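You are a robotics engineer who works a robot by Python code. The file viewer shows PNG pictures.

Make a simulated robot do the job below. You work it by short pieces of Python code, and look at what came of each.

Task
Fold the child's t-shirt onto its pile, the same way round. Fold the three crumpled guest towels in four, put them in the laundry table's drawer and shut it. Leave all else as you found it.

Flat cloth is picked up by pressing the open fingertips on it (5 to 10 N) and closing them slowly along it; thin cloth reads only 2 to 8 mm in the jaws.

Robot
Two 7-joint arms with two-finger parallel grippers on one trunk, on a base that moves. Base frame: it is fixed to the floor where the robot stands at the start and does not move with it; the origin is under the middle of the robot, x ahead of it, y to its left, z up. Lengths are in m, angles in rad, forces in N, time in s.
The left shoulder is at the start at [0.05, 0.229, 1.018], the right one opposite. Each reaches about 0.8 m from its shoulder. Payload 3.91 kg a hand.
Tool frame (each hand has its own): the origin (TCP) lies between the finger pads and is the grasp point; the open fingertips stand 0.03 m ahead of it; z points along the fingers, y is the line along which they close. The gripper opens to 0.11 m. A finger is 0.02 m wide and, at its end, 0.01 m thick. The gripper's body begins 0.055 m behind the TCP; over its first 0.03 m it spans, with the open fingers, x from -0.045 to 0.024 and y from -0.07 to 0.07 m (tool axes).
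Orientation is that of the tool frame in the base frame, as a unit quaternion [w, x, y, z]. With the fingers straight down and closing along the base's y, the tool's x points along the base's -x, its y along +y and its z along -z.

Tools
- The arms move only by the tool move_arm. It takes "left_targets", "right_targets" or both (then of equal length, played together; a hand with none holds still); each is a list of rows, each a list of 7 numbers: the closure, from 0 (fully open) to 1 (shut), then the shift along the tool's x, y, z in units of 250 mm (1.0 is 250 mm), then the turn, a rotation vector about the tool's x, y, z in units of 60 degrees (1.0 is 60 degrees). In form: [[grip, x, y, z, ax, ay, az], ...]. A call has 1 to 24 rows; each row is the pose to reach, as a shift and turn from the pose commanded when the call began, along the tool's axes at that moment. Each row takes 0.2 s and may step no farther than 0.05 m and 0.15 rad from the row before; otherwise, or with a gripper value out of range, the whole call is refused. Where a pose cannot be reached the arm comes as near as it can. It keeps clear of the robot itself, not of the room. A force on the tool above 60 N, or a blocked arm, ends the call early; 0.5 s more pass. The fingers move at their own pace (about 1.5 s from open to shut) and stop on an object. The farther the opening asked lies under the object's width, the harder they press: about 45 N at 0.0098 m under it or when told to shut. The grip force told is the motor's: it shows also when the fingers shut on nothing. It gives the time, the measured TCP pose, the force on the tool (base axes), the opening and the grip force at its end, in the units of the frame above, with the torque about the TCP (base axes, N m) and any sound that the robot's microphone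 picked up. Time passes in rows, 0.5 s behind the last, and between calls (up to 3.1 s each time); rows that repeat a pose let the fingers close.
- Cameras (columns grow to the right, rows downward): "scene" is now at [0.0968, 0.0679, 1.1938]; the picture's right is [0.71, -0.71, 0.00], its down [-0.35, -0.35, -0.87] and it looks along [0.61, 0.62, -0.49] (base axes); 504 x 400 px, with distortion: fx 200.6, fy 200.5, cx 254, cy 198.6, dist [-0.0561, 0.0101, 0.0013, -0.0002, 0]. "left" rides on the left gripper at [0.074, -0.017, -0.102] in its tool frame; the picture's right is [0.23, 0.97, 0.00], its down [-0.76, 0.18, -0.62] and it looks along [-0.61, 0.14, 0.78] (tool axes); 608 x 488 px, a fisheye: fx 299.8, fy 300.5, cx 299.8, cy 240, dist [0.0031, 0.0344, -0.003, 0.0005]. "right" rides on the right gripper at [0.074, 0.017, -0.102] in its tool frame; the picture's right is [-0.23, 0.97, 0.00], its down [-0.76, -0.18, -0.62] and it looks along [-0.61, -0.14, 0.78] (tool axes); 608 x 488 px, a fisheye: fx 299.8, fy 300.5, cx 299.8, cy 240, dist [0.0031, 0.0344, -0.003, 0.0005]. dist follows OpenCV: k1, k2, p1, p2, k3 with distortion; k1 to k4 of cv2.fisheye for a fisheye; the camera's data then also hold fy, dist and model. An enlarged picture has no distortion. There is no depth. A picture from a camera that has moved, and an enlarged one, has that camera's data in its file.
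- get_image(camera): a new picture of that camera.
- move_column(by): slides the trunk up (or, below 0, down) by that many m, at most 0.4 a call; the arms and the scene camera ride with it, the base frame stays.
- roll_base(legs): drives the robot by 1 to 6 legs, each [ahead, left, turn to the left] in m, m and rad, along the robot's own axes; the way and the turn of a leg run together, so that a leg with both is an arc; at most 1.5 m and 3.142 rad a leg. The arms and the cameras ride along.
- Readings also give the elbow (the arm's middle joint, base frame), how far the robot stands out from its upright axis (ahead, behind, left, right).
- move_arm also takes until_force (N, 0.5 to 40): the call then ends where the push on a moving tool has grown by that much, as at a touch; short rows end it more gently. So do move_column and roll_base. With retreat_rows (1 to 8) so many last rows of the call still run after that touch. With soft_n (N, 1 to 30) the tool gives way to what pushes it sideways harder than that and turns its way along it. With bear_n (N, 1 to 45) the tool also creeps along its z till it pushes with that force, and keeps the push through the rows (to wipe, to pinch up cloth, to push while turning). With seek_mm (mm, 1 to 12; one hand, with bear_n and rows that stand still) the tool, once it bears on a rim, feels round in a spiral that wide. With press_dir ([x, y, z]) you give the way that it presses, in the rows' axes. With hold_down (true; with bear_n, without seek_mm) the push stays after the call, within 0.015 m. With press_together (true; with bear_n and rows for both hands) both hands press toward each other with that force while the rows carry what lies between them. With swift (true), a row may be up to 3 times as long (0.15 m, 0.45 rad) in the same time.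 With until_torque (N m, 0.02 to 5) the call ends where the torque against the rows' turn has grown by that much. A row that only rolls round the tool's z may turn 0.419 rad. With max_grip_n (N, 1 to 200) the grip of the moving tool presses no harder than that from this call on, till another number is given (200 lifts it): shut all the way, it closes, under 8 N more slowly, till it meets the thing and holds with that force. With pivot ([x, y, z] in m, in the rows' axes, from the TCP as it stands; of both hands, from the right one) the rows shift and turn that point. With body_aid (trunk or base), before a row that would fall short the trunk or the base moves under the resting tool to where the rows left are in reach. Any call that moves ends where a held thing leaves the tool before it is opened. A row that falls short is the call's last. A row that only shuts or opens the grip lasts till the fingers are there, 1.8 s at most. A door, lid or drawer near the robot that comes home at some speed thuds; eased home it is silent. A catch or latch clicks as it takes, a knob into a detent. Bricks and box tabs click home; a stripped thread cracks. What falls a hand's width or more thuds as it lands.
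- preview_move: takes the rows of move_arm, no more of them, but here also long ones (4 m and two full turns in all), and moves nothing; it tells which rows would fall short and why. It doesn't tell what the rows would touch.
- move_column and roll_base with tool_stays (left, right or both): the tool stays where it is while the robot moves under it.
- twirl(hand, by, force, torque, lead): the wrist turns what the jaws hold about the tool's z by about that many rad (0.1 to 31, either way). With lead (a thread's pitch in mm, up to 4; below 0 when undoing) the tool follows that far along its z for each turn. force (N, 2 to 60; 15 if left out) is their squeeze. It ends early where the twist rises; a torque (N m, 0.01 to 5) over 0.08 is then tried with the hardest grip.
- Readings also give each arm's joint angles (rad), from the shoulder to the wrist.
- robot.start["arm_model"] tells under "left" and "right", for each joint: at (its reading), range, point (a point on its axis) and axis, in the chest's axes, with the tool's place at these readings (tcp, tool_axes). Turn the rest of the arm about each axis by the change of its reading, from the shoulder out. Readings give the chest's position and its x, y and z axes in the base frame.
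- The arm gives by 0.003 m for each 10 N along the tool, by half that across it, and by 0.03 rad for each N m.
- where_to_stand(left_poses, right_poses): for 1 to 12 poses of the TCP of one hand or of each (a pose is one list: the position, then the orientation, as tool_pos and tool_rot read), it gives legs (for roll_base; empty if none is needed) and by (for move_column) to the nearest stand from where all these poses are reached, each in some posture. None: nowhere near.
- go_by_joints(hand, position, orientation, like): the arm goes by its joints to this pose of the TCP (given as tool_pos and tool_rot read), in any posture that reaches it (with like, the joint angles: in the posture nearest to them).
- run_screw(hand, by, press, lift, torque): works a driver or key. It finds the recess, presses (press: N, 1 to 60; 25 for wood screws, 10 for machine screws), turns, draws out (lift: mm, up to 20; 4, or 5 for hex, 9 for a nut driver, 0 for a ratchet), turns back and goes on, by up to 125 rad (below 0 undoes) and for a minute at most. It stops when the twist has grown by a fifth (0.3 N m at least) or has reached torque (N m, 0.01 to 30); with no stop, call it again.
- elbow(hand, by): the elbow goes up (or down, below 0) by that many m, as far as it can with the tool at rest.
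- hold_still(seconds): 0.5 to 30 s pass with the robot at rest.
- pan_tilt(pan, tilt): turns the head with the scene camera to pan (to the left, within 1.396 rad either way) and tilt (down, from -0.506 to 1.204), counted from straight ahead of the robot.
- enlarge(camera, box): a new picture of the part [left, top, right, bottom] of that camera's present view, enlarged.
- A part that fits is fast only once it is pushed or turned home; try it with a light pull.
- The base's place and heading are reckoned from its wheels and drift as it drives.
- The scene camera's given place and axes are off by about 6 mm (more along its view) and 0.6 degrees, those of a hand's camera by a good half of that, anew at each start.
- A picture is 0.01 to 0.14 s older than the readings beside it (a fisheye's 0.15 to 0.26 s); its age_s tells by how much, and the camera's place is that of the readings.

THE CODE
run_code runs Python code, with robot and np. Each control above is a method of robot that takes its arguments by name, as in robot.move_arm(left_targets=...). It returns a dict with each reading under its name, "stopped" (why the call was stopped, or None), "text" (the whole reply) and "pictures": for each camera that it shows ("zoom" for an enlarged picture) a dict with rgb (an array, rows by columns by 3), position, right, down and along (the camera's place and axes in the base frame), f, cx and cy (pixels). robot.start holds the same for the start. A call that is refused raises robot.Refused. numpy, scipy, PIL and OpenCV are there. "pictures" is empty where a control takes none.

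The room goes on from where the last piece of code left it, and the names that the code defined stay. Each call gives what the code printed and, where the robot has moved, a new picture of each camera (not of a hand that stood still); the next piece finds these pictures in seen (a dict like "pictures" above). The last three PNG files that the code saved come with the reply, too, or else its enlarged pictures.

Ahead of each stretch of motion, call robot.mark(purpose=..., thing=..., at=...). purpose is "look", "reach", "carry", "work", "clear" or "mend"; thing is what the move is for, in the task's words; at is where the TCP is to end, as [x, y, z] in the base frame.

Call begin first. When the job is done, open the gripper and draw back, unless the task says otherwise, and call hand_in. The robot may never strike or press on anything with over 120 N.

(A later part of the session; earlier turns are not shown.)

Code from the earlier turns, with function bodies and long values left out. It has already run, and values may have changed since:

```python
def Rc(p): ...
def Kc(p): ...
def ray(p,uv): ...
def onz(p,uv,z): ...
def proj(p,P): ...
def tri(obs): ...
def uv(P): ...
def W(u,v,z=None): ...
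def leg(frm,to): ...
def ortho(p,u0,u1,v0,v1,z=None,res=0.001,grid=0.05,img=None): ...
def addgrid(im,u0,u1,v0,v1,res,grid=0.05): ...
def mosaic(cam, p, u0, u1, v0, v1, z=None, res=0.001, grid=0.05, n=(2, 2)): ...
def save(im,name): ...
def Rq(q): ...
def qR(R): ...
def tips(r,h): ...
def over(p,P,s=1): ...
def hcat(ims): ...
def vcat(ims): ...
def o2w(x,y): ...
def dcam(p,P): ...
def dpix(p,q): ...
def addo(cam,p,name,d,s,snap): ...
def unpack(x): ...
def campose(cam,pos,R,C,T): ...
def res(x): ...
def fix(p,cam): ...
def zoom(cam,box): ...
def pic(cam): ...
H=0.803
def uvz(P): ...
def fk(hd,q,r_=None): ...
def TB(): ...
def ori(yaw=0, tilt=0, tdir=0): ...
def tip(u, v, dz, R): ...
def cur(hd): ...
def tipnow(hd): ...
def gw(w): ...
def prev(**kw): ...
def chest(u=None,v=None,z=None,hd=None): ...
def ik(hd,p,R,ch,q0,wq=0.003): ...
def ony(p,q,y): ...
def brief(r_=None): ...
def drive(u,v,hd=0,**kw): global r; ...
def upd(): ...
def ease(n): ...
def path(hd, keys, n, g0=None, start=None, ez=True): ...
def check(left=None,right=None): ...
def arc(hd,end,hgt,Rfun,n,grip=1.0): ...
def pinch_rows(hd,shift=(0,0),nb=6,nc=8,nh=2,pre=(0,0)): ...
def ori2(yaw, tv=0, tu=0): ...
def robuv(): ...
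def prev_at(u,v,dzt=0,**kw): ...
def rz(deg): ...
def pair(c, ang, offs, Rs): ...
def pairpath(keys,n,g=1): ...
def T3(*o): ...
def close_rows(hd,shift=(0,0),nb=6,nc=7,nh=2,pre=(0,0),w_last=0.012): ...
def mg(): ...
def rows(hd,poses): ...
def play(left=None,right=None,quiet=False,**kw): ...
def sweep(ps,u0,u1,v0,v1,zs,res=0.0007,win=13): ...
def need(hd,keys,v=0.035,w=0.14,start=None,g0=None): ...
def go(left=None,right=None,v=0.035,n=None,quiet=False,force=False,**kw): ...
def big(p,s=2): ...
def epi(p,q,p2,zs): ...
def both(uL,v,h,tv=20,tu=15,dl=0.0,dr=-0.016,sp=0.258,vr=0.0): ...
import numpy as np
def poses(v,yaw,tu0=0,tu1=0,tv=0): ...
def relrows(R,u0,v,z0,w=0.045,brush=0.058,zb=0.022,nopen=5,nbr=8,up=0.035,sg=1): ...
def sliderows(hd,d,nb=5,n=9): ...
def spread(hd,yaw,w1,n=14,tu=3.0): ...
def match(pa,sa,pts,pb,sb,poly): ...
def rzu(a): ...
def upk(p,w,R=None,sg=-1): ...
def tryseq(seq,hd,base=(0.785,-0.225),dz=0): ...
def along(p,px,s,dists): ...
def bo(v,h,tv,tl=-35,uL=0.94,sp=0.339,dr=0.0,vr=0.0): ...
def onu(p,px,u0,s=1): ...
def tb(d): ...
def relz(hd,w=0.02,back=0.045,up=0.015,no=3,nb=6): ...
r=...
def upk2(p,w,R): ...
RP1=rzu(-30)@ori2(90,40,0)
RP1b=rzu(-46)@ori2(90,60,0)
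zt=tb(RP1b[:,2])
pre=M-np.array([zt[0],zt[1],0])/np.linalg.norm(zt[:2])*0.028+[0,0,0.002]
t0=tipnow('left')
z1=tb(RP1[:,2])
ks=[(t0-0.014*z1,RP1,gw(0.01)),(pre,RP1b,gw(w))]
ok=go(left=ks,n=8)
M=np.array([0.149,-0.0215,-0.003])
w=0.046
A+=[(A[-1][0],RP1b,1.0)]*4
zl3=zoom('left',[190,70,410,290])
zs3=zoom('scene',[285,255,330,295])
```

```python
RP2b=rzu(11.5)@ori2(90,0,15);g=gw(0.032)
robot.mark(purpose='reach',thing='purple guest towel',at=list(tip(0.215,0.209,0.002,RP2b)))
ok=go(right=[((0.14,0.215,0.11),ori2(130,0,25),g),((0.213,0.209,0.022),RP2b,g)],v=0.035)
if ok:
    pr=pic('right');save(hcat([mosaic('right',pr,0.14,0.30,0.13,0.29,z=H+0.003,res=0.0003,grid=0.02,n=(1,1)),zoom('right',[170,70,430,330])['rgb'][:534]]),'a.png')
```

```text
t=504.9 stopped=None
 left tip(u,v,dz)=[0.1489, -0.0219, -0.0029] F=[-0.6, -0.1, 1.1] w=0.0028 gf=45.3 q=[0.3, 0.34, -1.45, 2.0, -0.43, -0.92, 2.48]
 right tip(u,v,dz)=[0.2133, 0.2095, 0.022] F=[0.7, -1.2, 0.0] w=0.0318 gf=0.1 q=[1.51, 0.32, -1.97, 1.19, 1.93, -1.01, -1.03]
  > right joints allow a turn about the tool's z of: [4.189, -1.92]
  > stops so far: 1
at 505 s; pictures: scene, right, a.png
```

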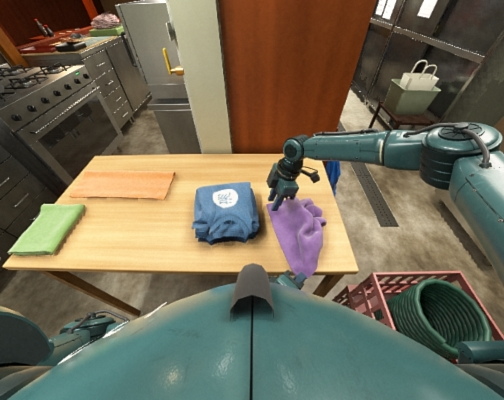

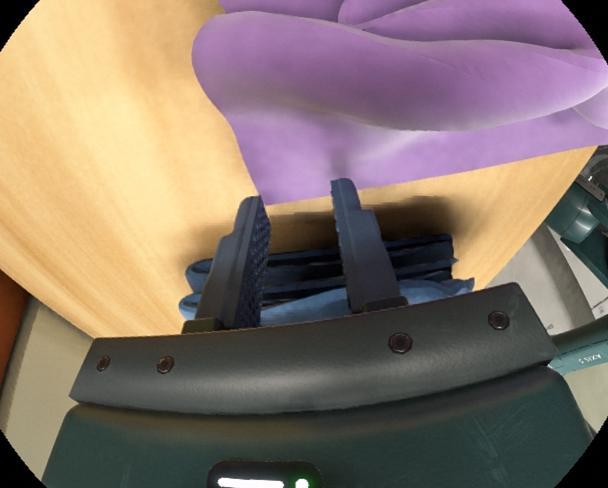

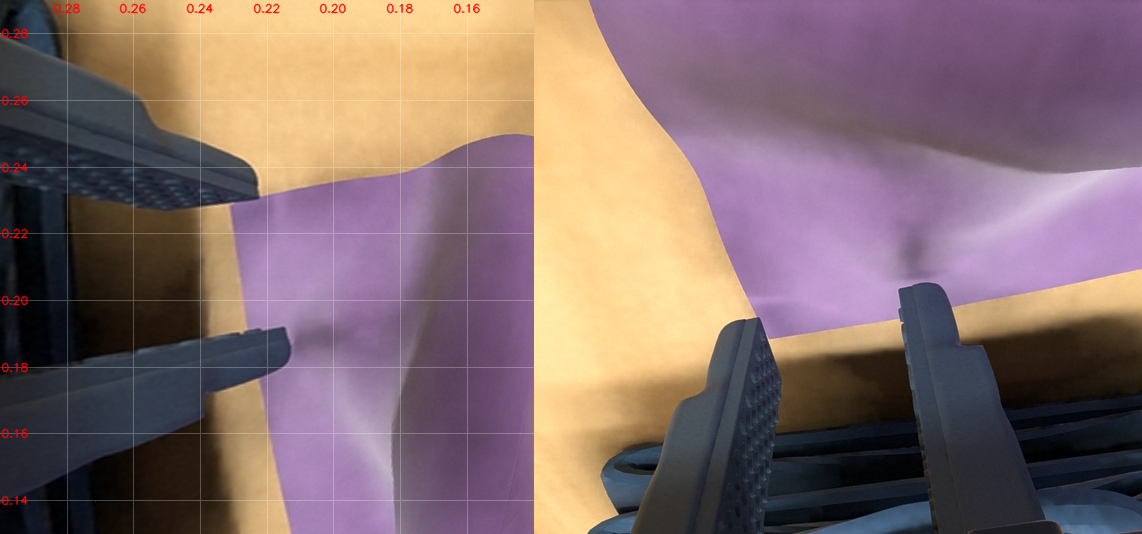

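```python
g=gw(0.029)
go(right=[((0.217,0.2115,0.013),RP2b,g)],n=2,quiet=True)
B=close_rows('right',shift=(-0.002,-0.011),nb=5,nc=6,nh=2,w_last=0.010)
play(None,B,bear_n=7)
zr=zoom('right',[190,70,410,290]);save(big(zr,1.3),'a.png')
ps=pic('scene');q=proj(ps,[W(0.21,0.2,H+0.01)])[0];zs=zoom('scene',[q[0]-22,q[1]-18,q[0]+22,q[1]+18]);save(big(zs,1.4),'b.png')
```

```text
t=508.8 stopped=None
 left tip(u,v,dz)=[0.149, -0.0219, -0.0028] F=[-0.4, -0.1, 1.0] w=0.0028 gf=45.5 q=[0.3, 0.34, -1.45, 2.0, -0.42, -0.92, 2.48]
 right tip(u,v,dz)=[0.2188, 0.2018, 0.0062] F=[1.7, 0.5, 6.8] w=0.0042 gf=14.4 q=[1.49, 0.32, -1.98, 1.22, 1.88, -0.97, -1.0]
  > right joints allow a turn about the tool's z of: [4.189, -1.92]
  > stops so far: 1
at 509 s; pictures: scene, right, a.png, b.png
```

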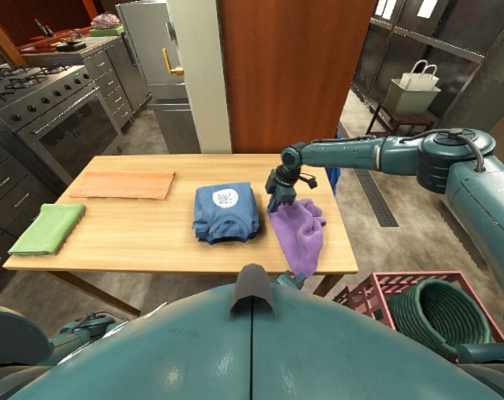

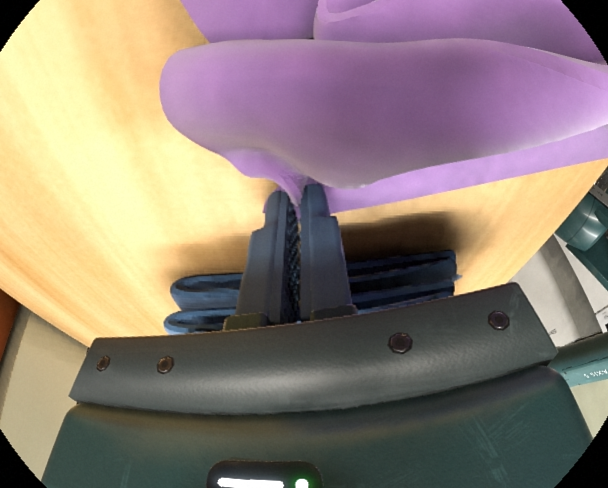

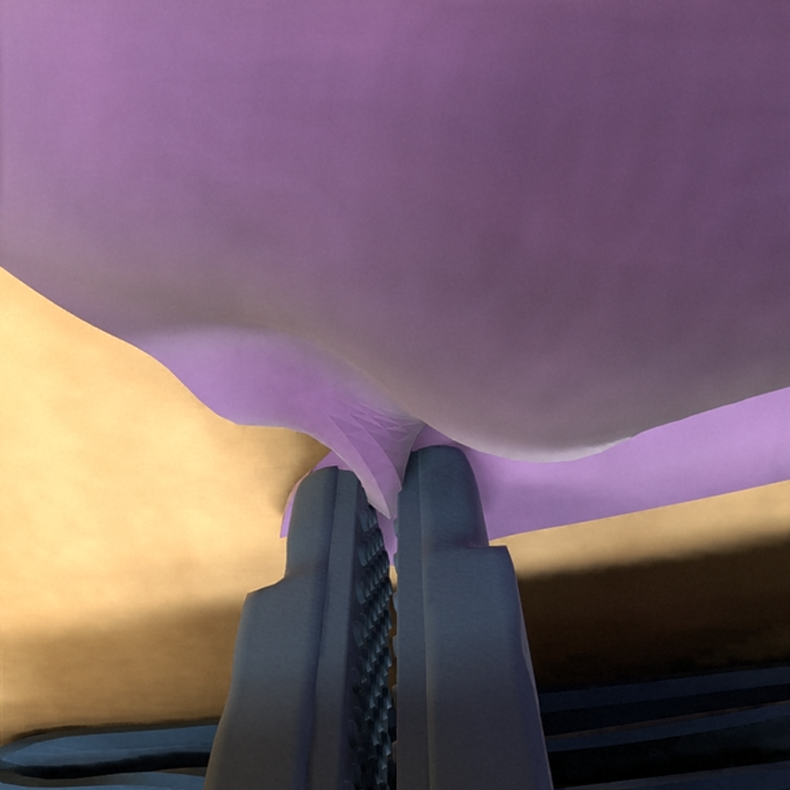

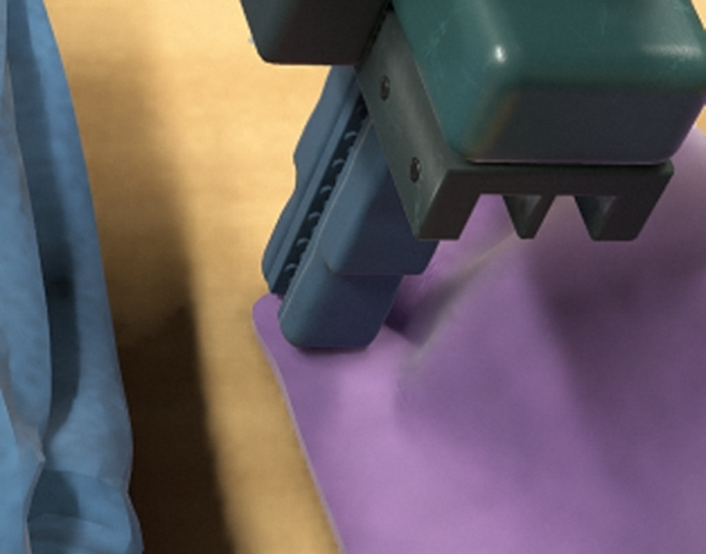

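```python
def pr_(c,az,sp,h):
    d=np.array([np.sin(np.radians(az)),np.cos(np.radians(az))])*sp/2
    return (c[0]-d[0],c[1]-d[1],h),(c[0]+d[0],c[1]+d[1],h)
RLp=ori2(-90,10,-15);RRp=ori2(0,10,10)
Lk=[];Rk=[]
for c,az,h,Rl_,Rr_ in [((0.176,0.092),12,0.06,RP1b,rzu(-5)@RP2b),((0.15,0.10),-12,0.17,ori2(0,30,-25),ori2(75,3,13)),((0.125,0.09),-50,0.29,ori2(-48,18,-20),ori2(38,7,11)),((0.11,0.08),-90,0.39,RLp,RRp)]:
    a,b=pr_(c,az,0.233,h);Lk.append((a,Rl_,1));Rk.append((b,Rr_,1))
n=24;A=path('left',Lk,n);B=path('right',Rk,n)
print(np.round([np.linalg.norm((a[0]+0.03*a[1][:,2])-(b[0]+0.03*b[1][:,2])) for a,b in zip(A,B)],3),need('left',Lk,0.035))
check(A,B)
```

```text
[0.234 0.234 0.233 0.232 0.231 0.231 0.232 0.233 0.235 0.236 0.235 0.234
 0.234 0.234 0.235 0.234 0.233 0.232 0.231 0.23  0.23  0.231 0.232 0.233] 24
every row is in reach
at 509 s; pictures: scene
```

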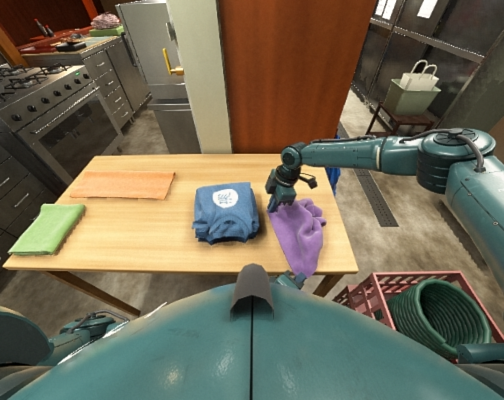

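```python
robot.mark(purpose='carry',thing='purple guest towel',at=list(tip(0.227,0.08,0.49,RLp)))
pL,RL_=cur('left');pR,RR_=cur('right')
A=[(pL,RL_,1.0)]+A;B=[(pR,RR_,1.0)]+B
play(A[:13],B[:13],max_grip_n=mg())
if r['stopped'] is None and r['right_gripper_width']>0.001 and r['left_gripper_width']>0.001:
    play(A[13:],B[13:],quiet=True)
    r=robot.move_column(by=0.10);brief()
ps=pic('scene');zs=zoom('scene',[230,40,460,290]);save(big(zs,2),'a.png')
```

```text
t=511.9 stopped=None
 left tip(u,v,dz)=[0.1891, -0.0072, 0.2146] F=[0.2, -0.3, -0.1] w=0.0024 gf=44.4 q=[1.17, 0.1, -1.23, 2.3, 0.83, -1.86, 1.64]
 right tip(u,v,dz)=[0.0731, 0.1966, 0.2332] F=[-0.2, -0.9, -0.4] w=0.0038 gf=13.6 q=[2.03, 0.76, -2.0, 1.58, 2.0, -1.27, -0.25]
  > left joints allow a turn about the tool's z of: [5.411, -1.571]
  > right joints allow a turn about the tool's z of: [3.491, -2.793]
  > stops so far: 1
t=516.4 stopped=None
 left tip(u,v,dz)=[0.226, 0.0804, 0.4886] F=[0.3, -0.3, 0.0] w=0.0024 gf=44.2 q=[1.82, 0.21, -1.12, 1.65, 1.7, -1.77, -0.04]
 right tip(u,v,dz)=[-0.0064, 0.0799, 0.4891] F=[0.3, -0.9, -0.4] w=0.0038 gf=13.4 q=[2.56, 1.09, -2.02, 1.86, 2.12, -1.62, 0.76]
  > stops so far: 1
at 517 s; pictures: scene, right, left, a.png
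```

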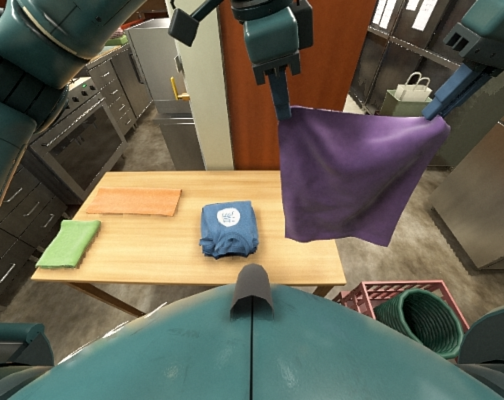

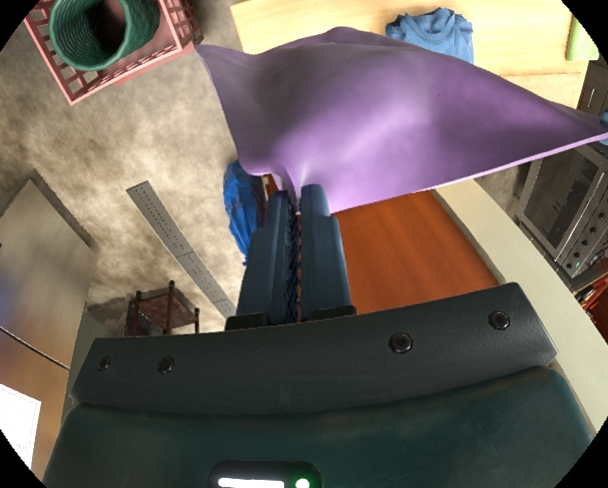

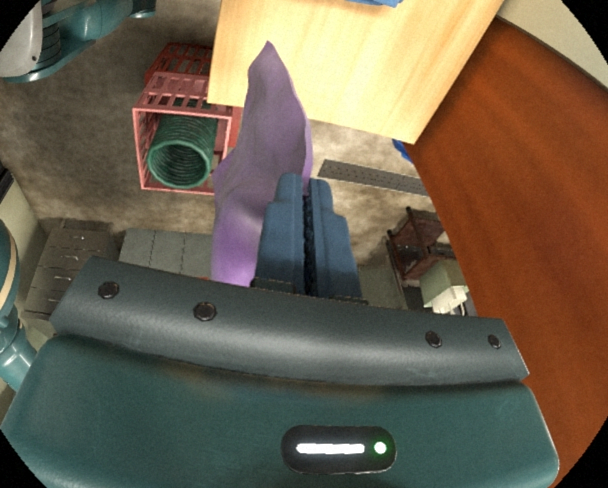

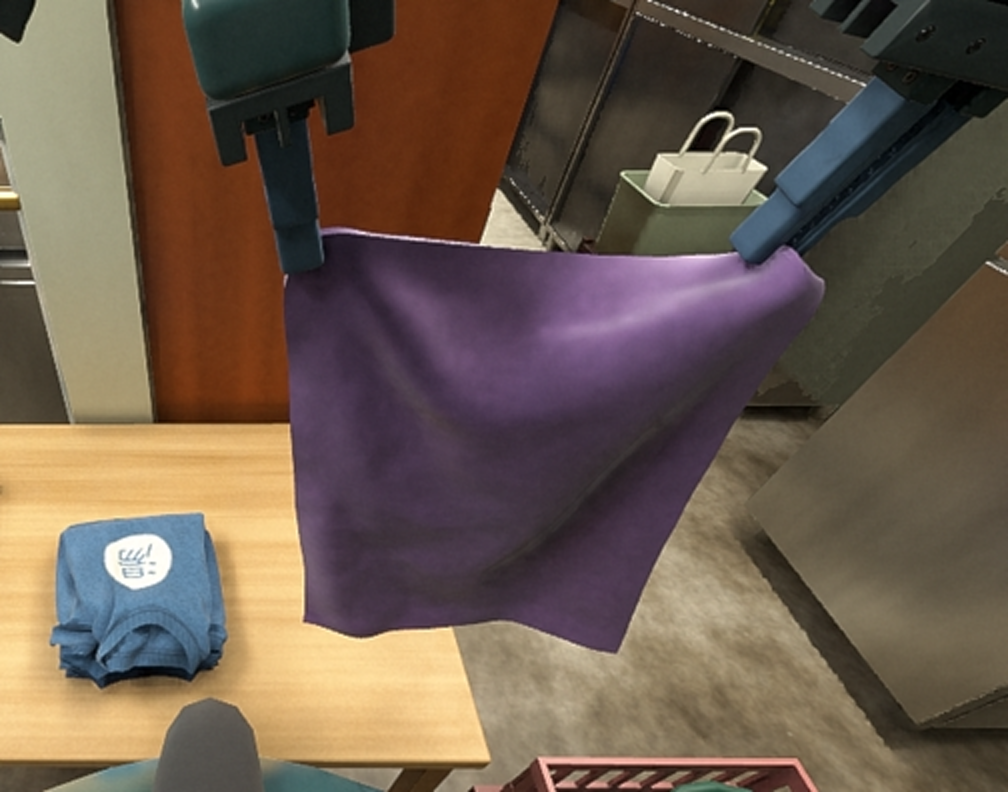

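```python
def bp(v,h,tvl,tvr,uL=0.825,sp=0.233,dr=0.0,vr=0.0):
    return ((uL,v,h),ori2(-90,tvl,-15),1),((uL-sp,v+vr,h+dr),ori2(0,tvr,8),1)
KK=[bp(0.24,0.385,15,10),bp(0.205,0.325,12,8),bp(0.10,0.235,8,4),bp(0.0,0.135,0,0),bp(0.06,0.135,-8,-5),bp(0.145,0.09,-15,-5),bp(0.22,0.022,-20,0)]
for base in [(0.78,-0.29),(0.78,-0.27)]:
    prev_at(base[0],base[1],0,left=[(k[0][0],k[0][1]) for k in KK],right=[(k[1][0],k[1][1]) for k in KK])
```

```text
(0.78, -0.29) every row is in reach
(0.78, -0.27) every row is in reach
at 518 s; pictures: scene
```

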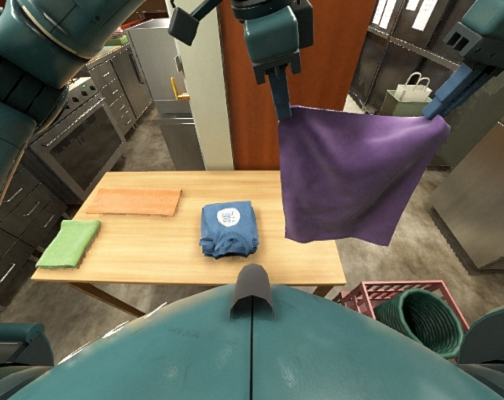

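```python
robot.mark(purpose='carry',thing='purple guest towel',at=list(tip(0.825,0.23,0.40,RLp)))
drive(0.785,-0.29)
k=bp(0.225,0.405,15,10)
ok=go(left=[k[0]],right=[k[1]],v=0.025)
r=robot.hold_still(seconds=1.5)
ps=pic('scene');zs=zoom('scene',[190,70,400,280]);save(big(zs,2),'a.png')
pl=pic('left');pr=pic('right');save(hcat([big(pl,1.3),big(pr,1.3)]),'b.png');print(r['left_wrist_force'],r['right_wrist_force'])
```

```text
robot [[ 0.7861 -0.2789]] -0.0033660838153895534 None
t=525.5 stopped=None
 left tip(u,v,dz)=[0.8263, 0.2246, 0.4048] F=[-0.3, -0.2, -0.1] w=0.0024 gf=43.7 q=[1.61, 0.46, -1.19, 1.65, 1.49, -1.62, -0.36]
 right tip(u,v,dz)=[0.5929, 0.2256, 0.405] F=[-0.3, -0.7, -0.2] w=0.0038 gf=12.6 q=[2.24, 0.72, -2.06, 1.64, 2.03, -1.32, 0.79]
  > left joints allow a turn about the tool's z of: [2.618, -3.316]
  > right joints allow a turn about the tool's z of: [2.443, -3.84]
  > stops so far: 1
[0.0, -0.5, 0.1] [-0.2, -0.7, -0.7]
at 528 s; pictures: scene, right, left, a.png, b.png
```

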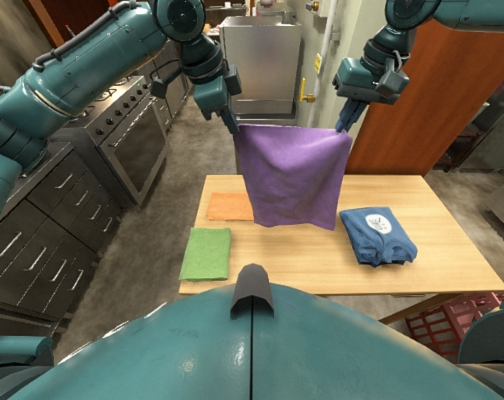

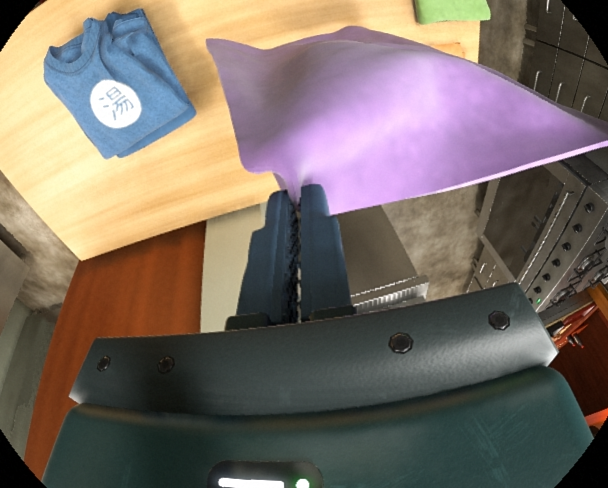

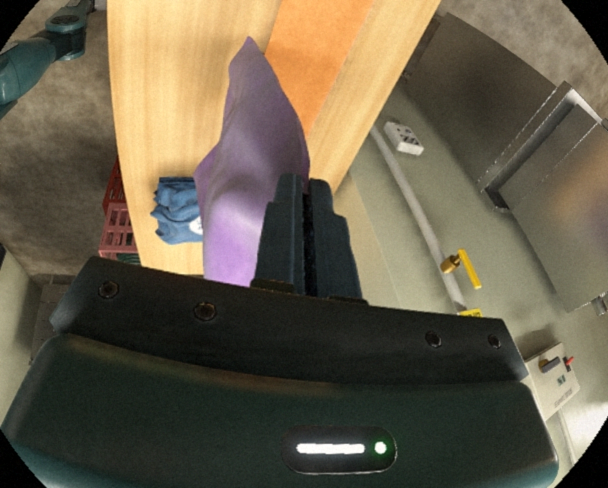

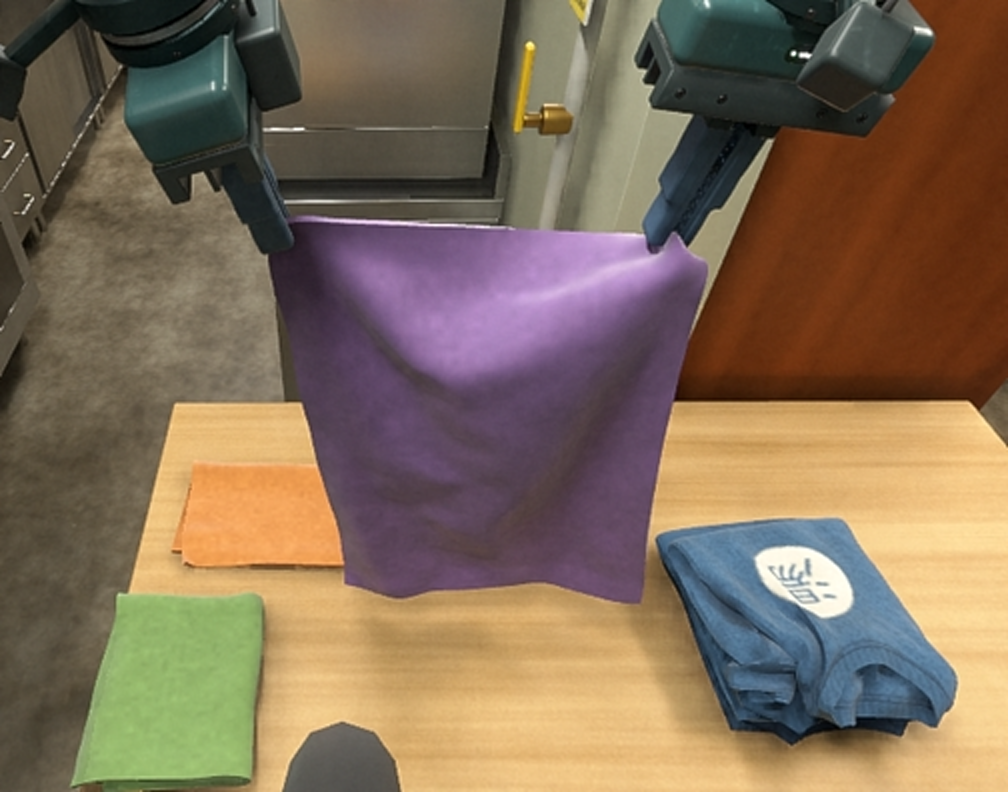

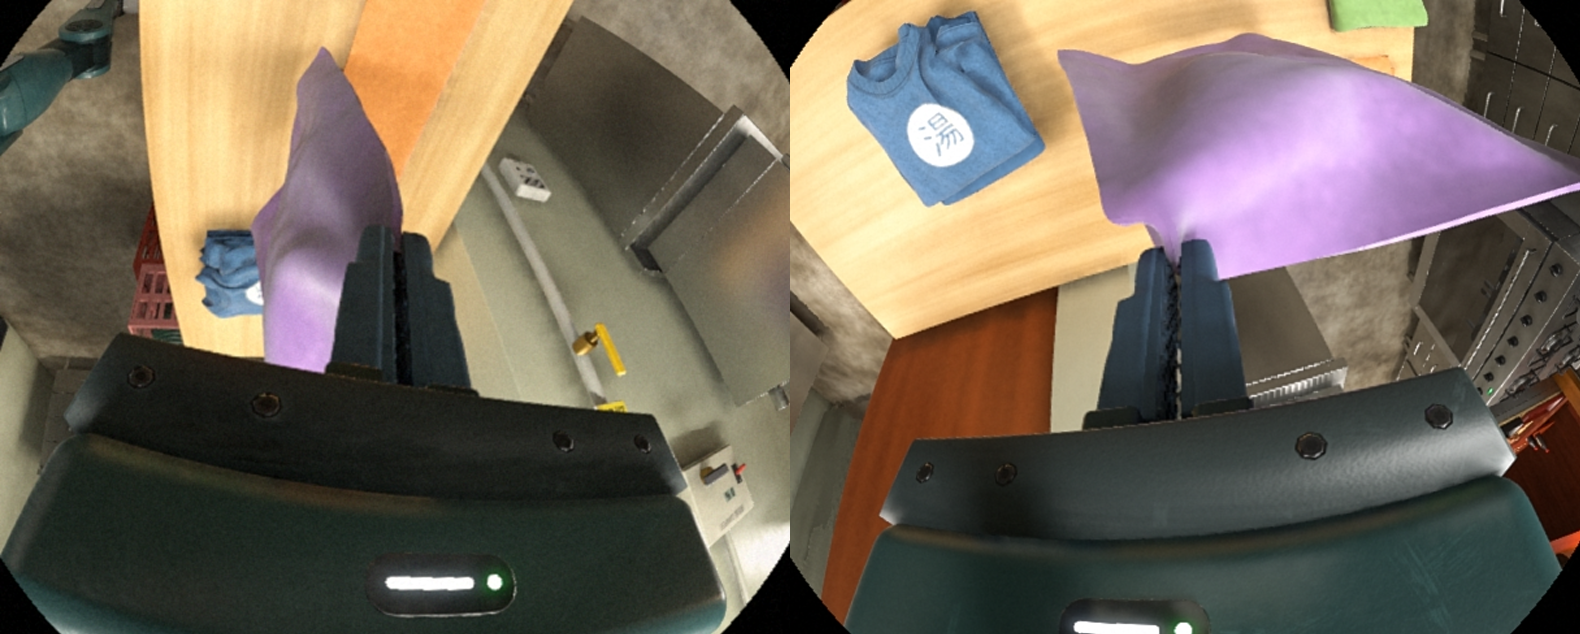

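```python
T3((zs,(345,584),2),(pl,(323,46),1.3))
T3((zs,(641,602),2),(pr,(1058-790,50),1.3),(pl,(253,222),1.3))
T3((zs,(641,602),2),(pr,(1058-790,50),1.3))
print(np.round(uvz(onz(zs,np.array([(185,562),(340,565),(263,600),(250,780)])/2,H+0.006))[:,:2],4))
```

```text
[0.7867 0.2264 0.0341] [0.002 0.002]
[0.5307 0.1706 0.078 ] [0.0053 0.0021 0.0044]
[0.531  0.1697 0.0857] [0.0028 0.0028]
[[0.9578 0.2739]
 [0.7937 0.2679]
 [0.8718 0.2256]
 [0.8703 0.0462]]
at 528 s; pictures: none, as the robot has not moved
```

```python
k=bp(0.228,0.40,15,32,dr=-0.02,vr=0.008,sp=0.232)
ok=go(left=[k[0]],right=[k[1]],n=6)
r=robot.hold_still(seconds=1.5)
ps=pic('scene');zs=zoom('scene',[190,70,400,280]);save(big(zs,2),'a.png')
pl=pic('left');pr=pic('right');save(hcat([big(pl,1.3),big(pr,1.3)]),'b.png')
```

```text
t=530.0 stopped=None
 left tip(u,v,dz)=[0.8241, 0.228, 0.4002] F=[-0.3, -0.3, -0.2] w=0.0024 gf=44.0 q=[1.61, 0.45, -1.2, 1.64, 1.48, -1.62, -0.36]
 right tip(u,v,dz)=[0.5926, 0.2353, 0.3794] F=[-0.4, -0.8, -0.3] w=0.0038 gf=12.9 q=[2.29, 0.85, -2.15, 2.0, 1.53, -1.0, 1.19]
  > left joints allow a turn about the tool's z of: [2.618, -3.316]
  > right joints allow a turn about the tool's z of: [1.745, -4.189]
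  > stops so far: 1
at 532 s; pictures: scene, right, left, a.png, b.png
```

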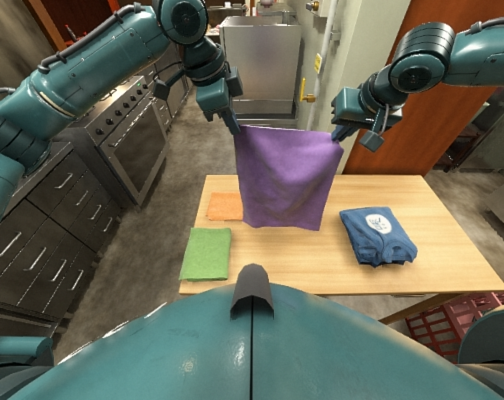

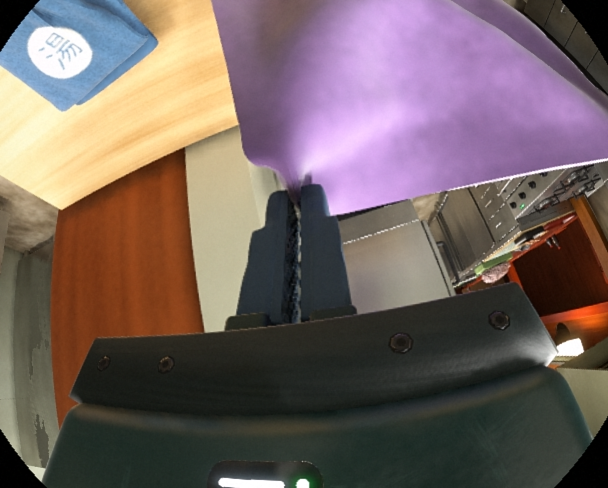

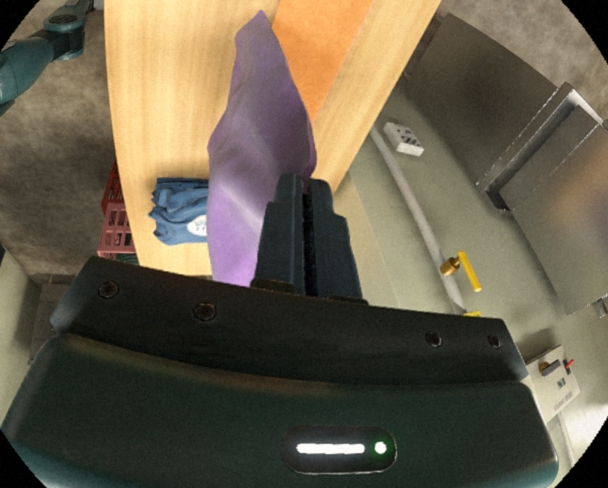

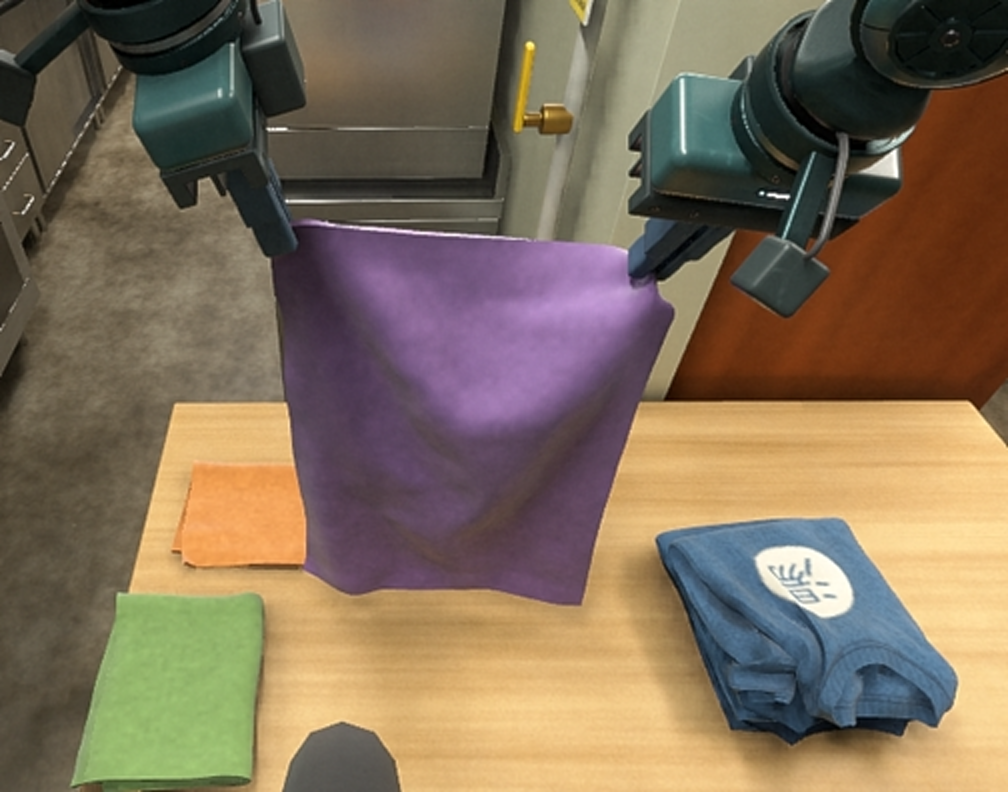

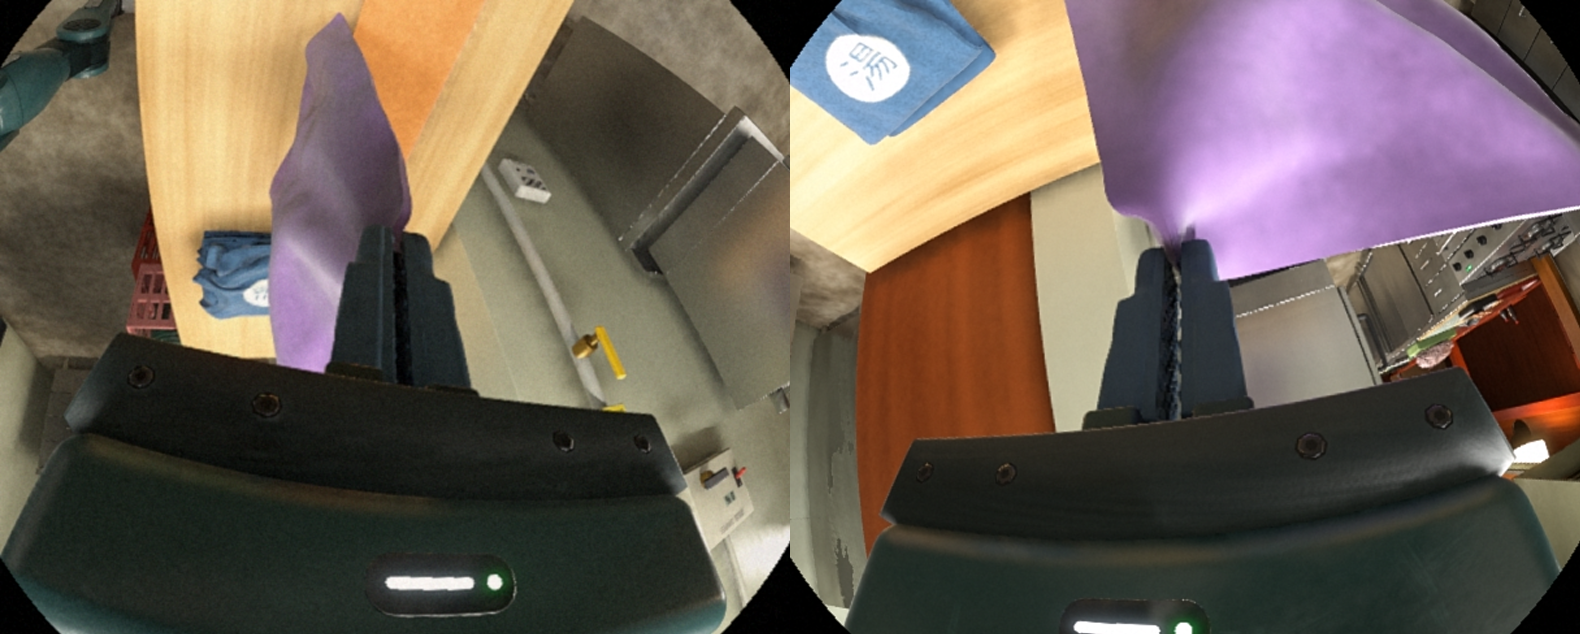

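```python
T3((zs,(307,570),2),(pl,(340,13),1.3));T3((zs,(581,604),2),(pl,(270,192),1.3))
KK=[bp(0.222,0.376,15,32,dr=-0.026,vr=0.03,sp=0.231),bp(0.19,0.335,12,32,dr=-0.026,vr=0.03,sp=0.231),bp(0.10,0.24,8,28,dr=-0.02,vr=0.022,sp=0.231),bp(0.0,0.137,0,18,dr=-0.012,vr=0.012,sp=0.232)]
robot.mark(purpose='work',thing='purple guest towel',at=list(tip(*KK[-1][0][0],KK[-1][0][1])))
ok=go(left=[k[0] for k in KK],right=[k[1] for k in KK],n=20)
if ok:
    ps=pic('scene');save(mosaic('scene',ps,0.48,0.95,0.0,0.32,z=H+0.003,res=0.0005),'a.png')
    pl=pic('left');pr=pic('right');save(hcat([big(pl,1.3),big(pr,1.3)]),'b.png')
```

```text
[0.8267 0.2405 0.0359] [0.0007 0.0007]
[0.5653 0.1941 0.042 ] [0.0002 0.0002]
t=535.9 stopped=None
 left tip(u,v,dz)=[0.8241, -0.0002, 0.1367] F=[-0.2, -0.1, -0.2] w=0.0024 gf=44.1 q=[1.05, 0.64, -1.54, 2.26, 1.06, -1.35, 0.04]
 right tip(u,v,dz)=[0.5934, 0.0119, 0.126] F=[0.1, -0.9, -0.1] w=0.0038 gf=13.1 q=[1.46, 1.1, -2.18, 2.51, 0.59, -1.09, 1.7]
  > left joints allow a turn about the tool's z of: [3.665, -3.491]
  > right joints allow a turn about the tool's z of: [1.396, -4.887]
  > stops so far: 1
at 536 s; pictures: scene, right, left, a.png, b.png
```

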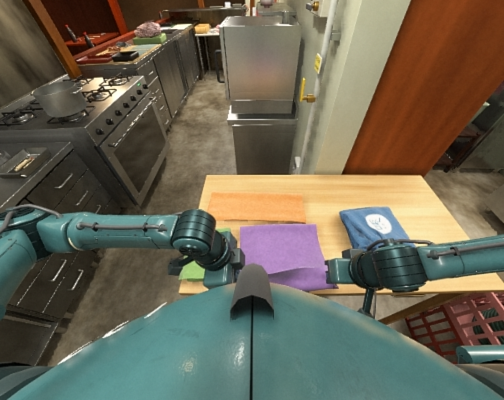

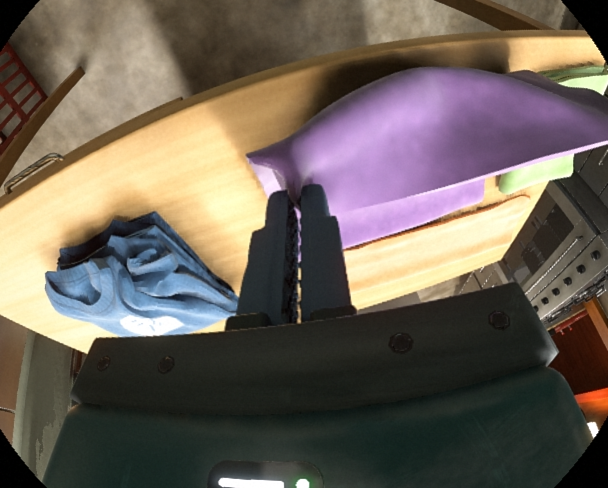

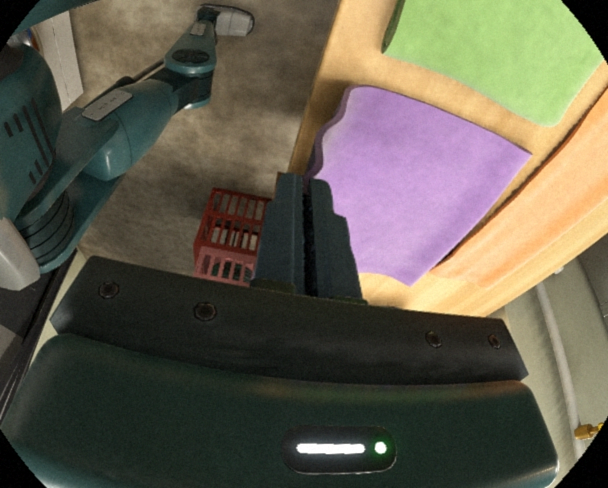

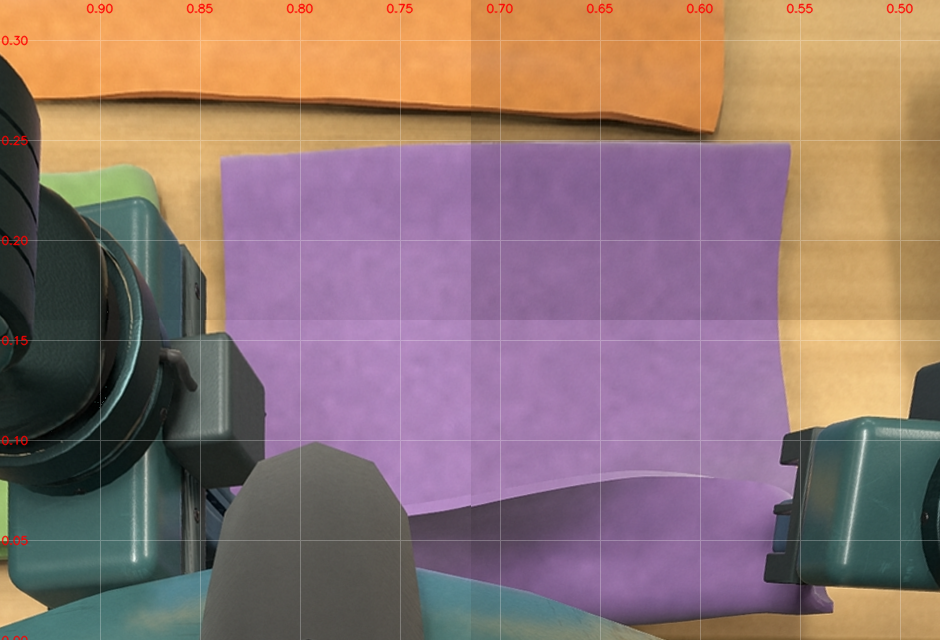

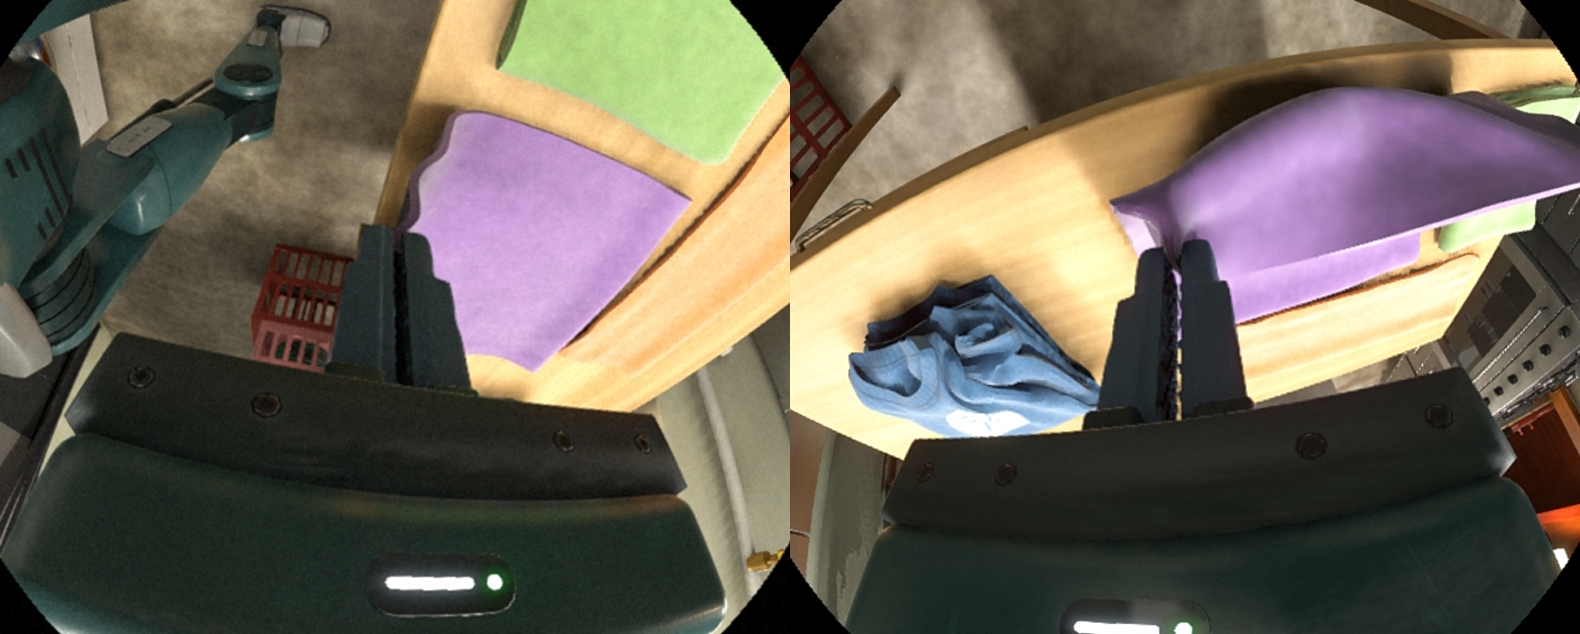

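```python
KK=[bp(0.06,0.135,-8,8,uL=0.826,dr=-0.006,vr=0.012,sp=0.233),bp(0.14,0.09,-16,0,uL=0.827,dr=-0.003,vr=0.014,sp=0.233),bp(0.212,0.022,-22,0,uL=0.827,dr=0.004,vr=0.016,sp=0.233)]
robot.mark(purpose='work',thing='purple guest towel',at=list(tip(*KK[-1][0][0],KK[-1][0][1])))
ok=go(left=[k[0] for k in KK],right=[k[1] for k in KK],n=15)
if ok:
    ps=pic('scene');save(mosaic('scene',ps,0.48,0.95,0.0,0.32,z=H+0.007,res=0.0005),'a.png')
    pl=pic('left');pr=pic('right');save(hcat([big(pl,1.3),big(pr,1.3)]),'b.png')
```

```text
t=539.7 stopped=None
 left tip(u,v,dz)=[0.8275, 0.2116, 0.0224] F=[-0.1, -0.1, 0.3] w=0.0024 gf=43.5 q=[1.08, 0.02, -1.42, 0.5, 1.62, -1.45, -1.21]
 right tip(u,v,dz)=[0.5934, 0.2279, 0.0255] F=[0.2, -0.9, 0.0] w=0.0038 gf=13.1 q=[1.34, 0.56, -2.0, 1.25, 1.68, -0.91, 0.67]
  > left joints allow a turn about the tool's z of: [1.745, -4.189]
  > right joints allow a turn about the tool's z of: [2.269, -3.665]
  > stops so far: 1
at 540 s; pictures: scene, right, left, a.png, b.png
```

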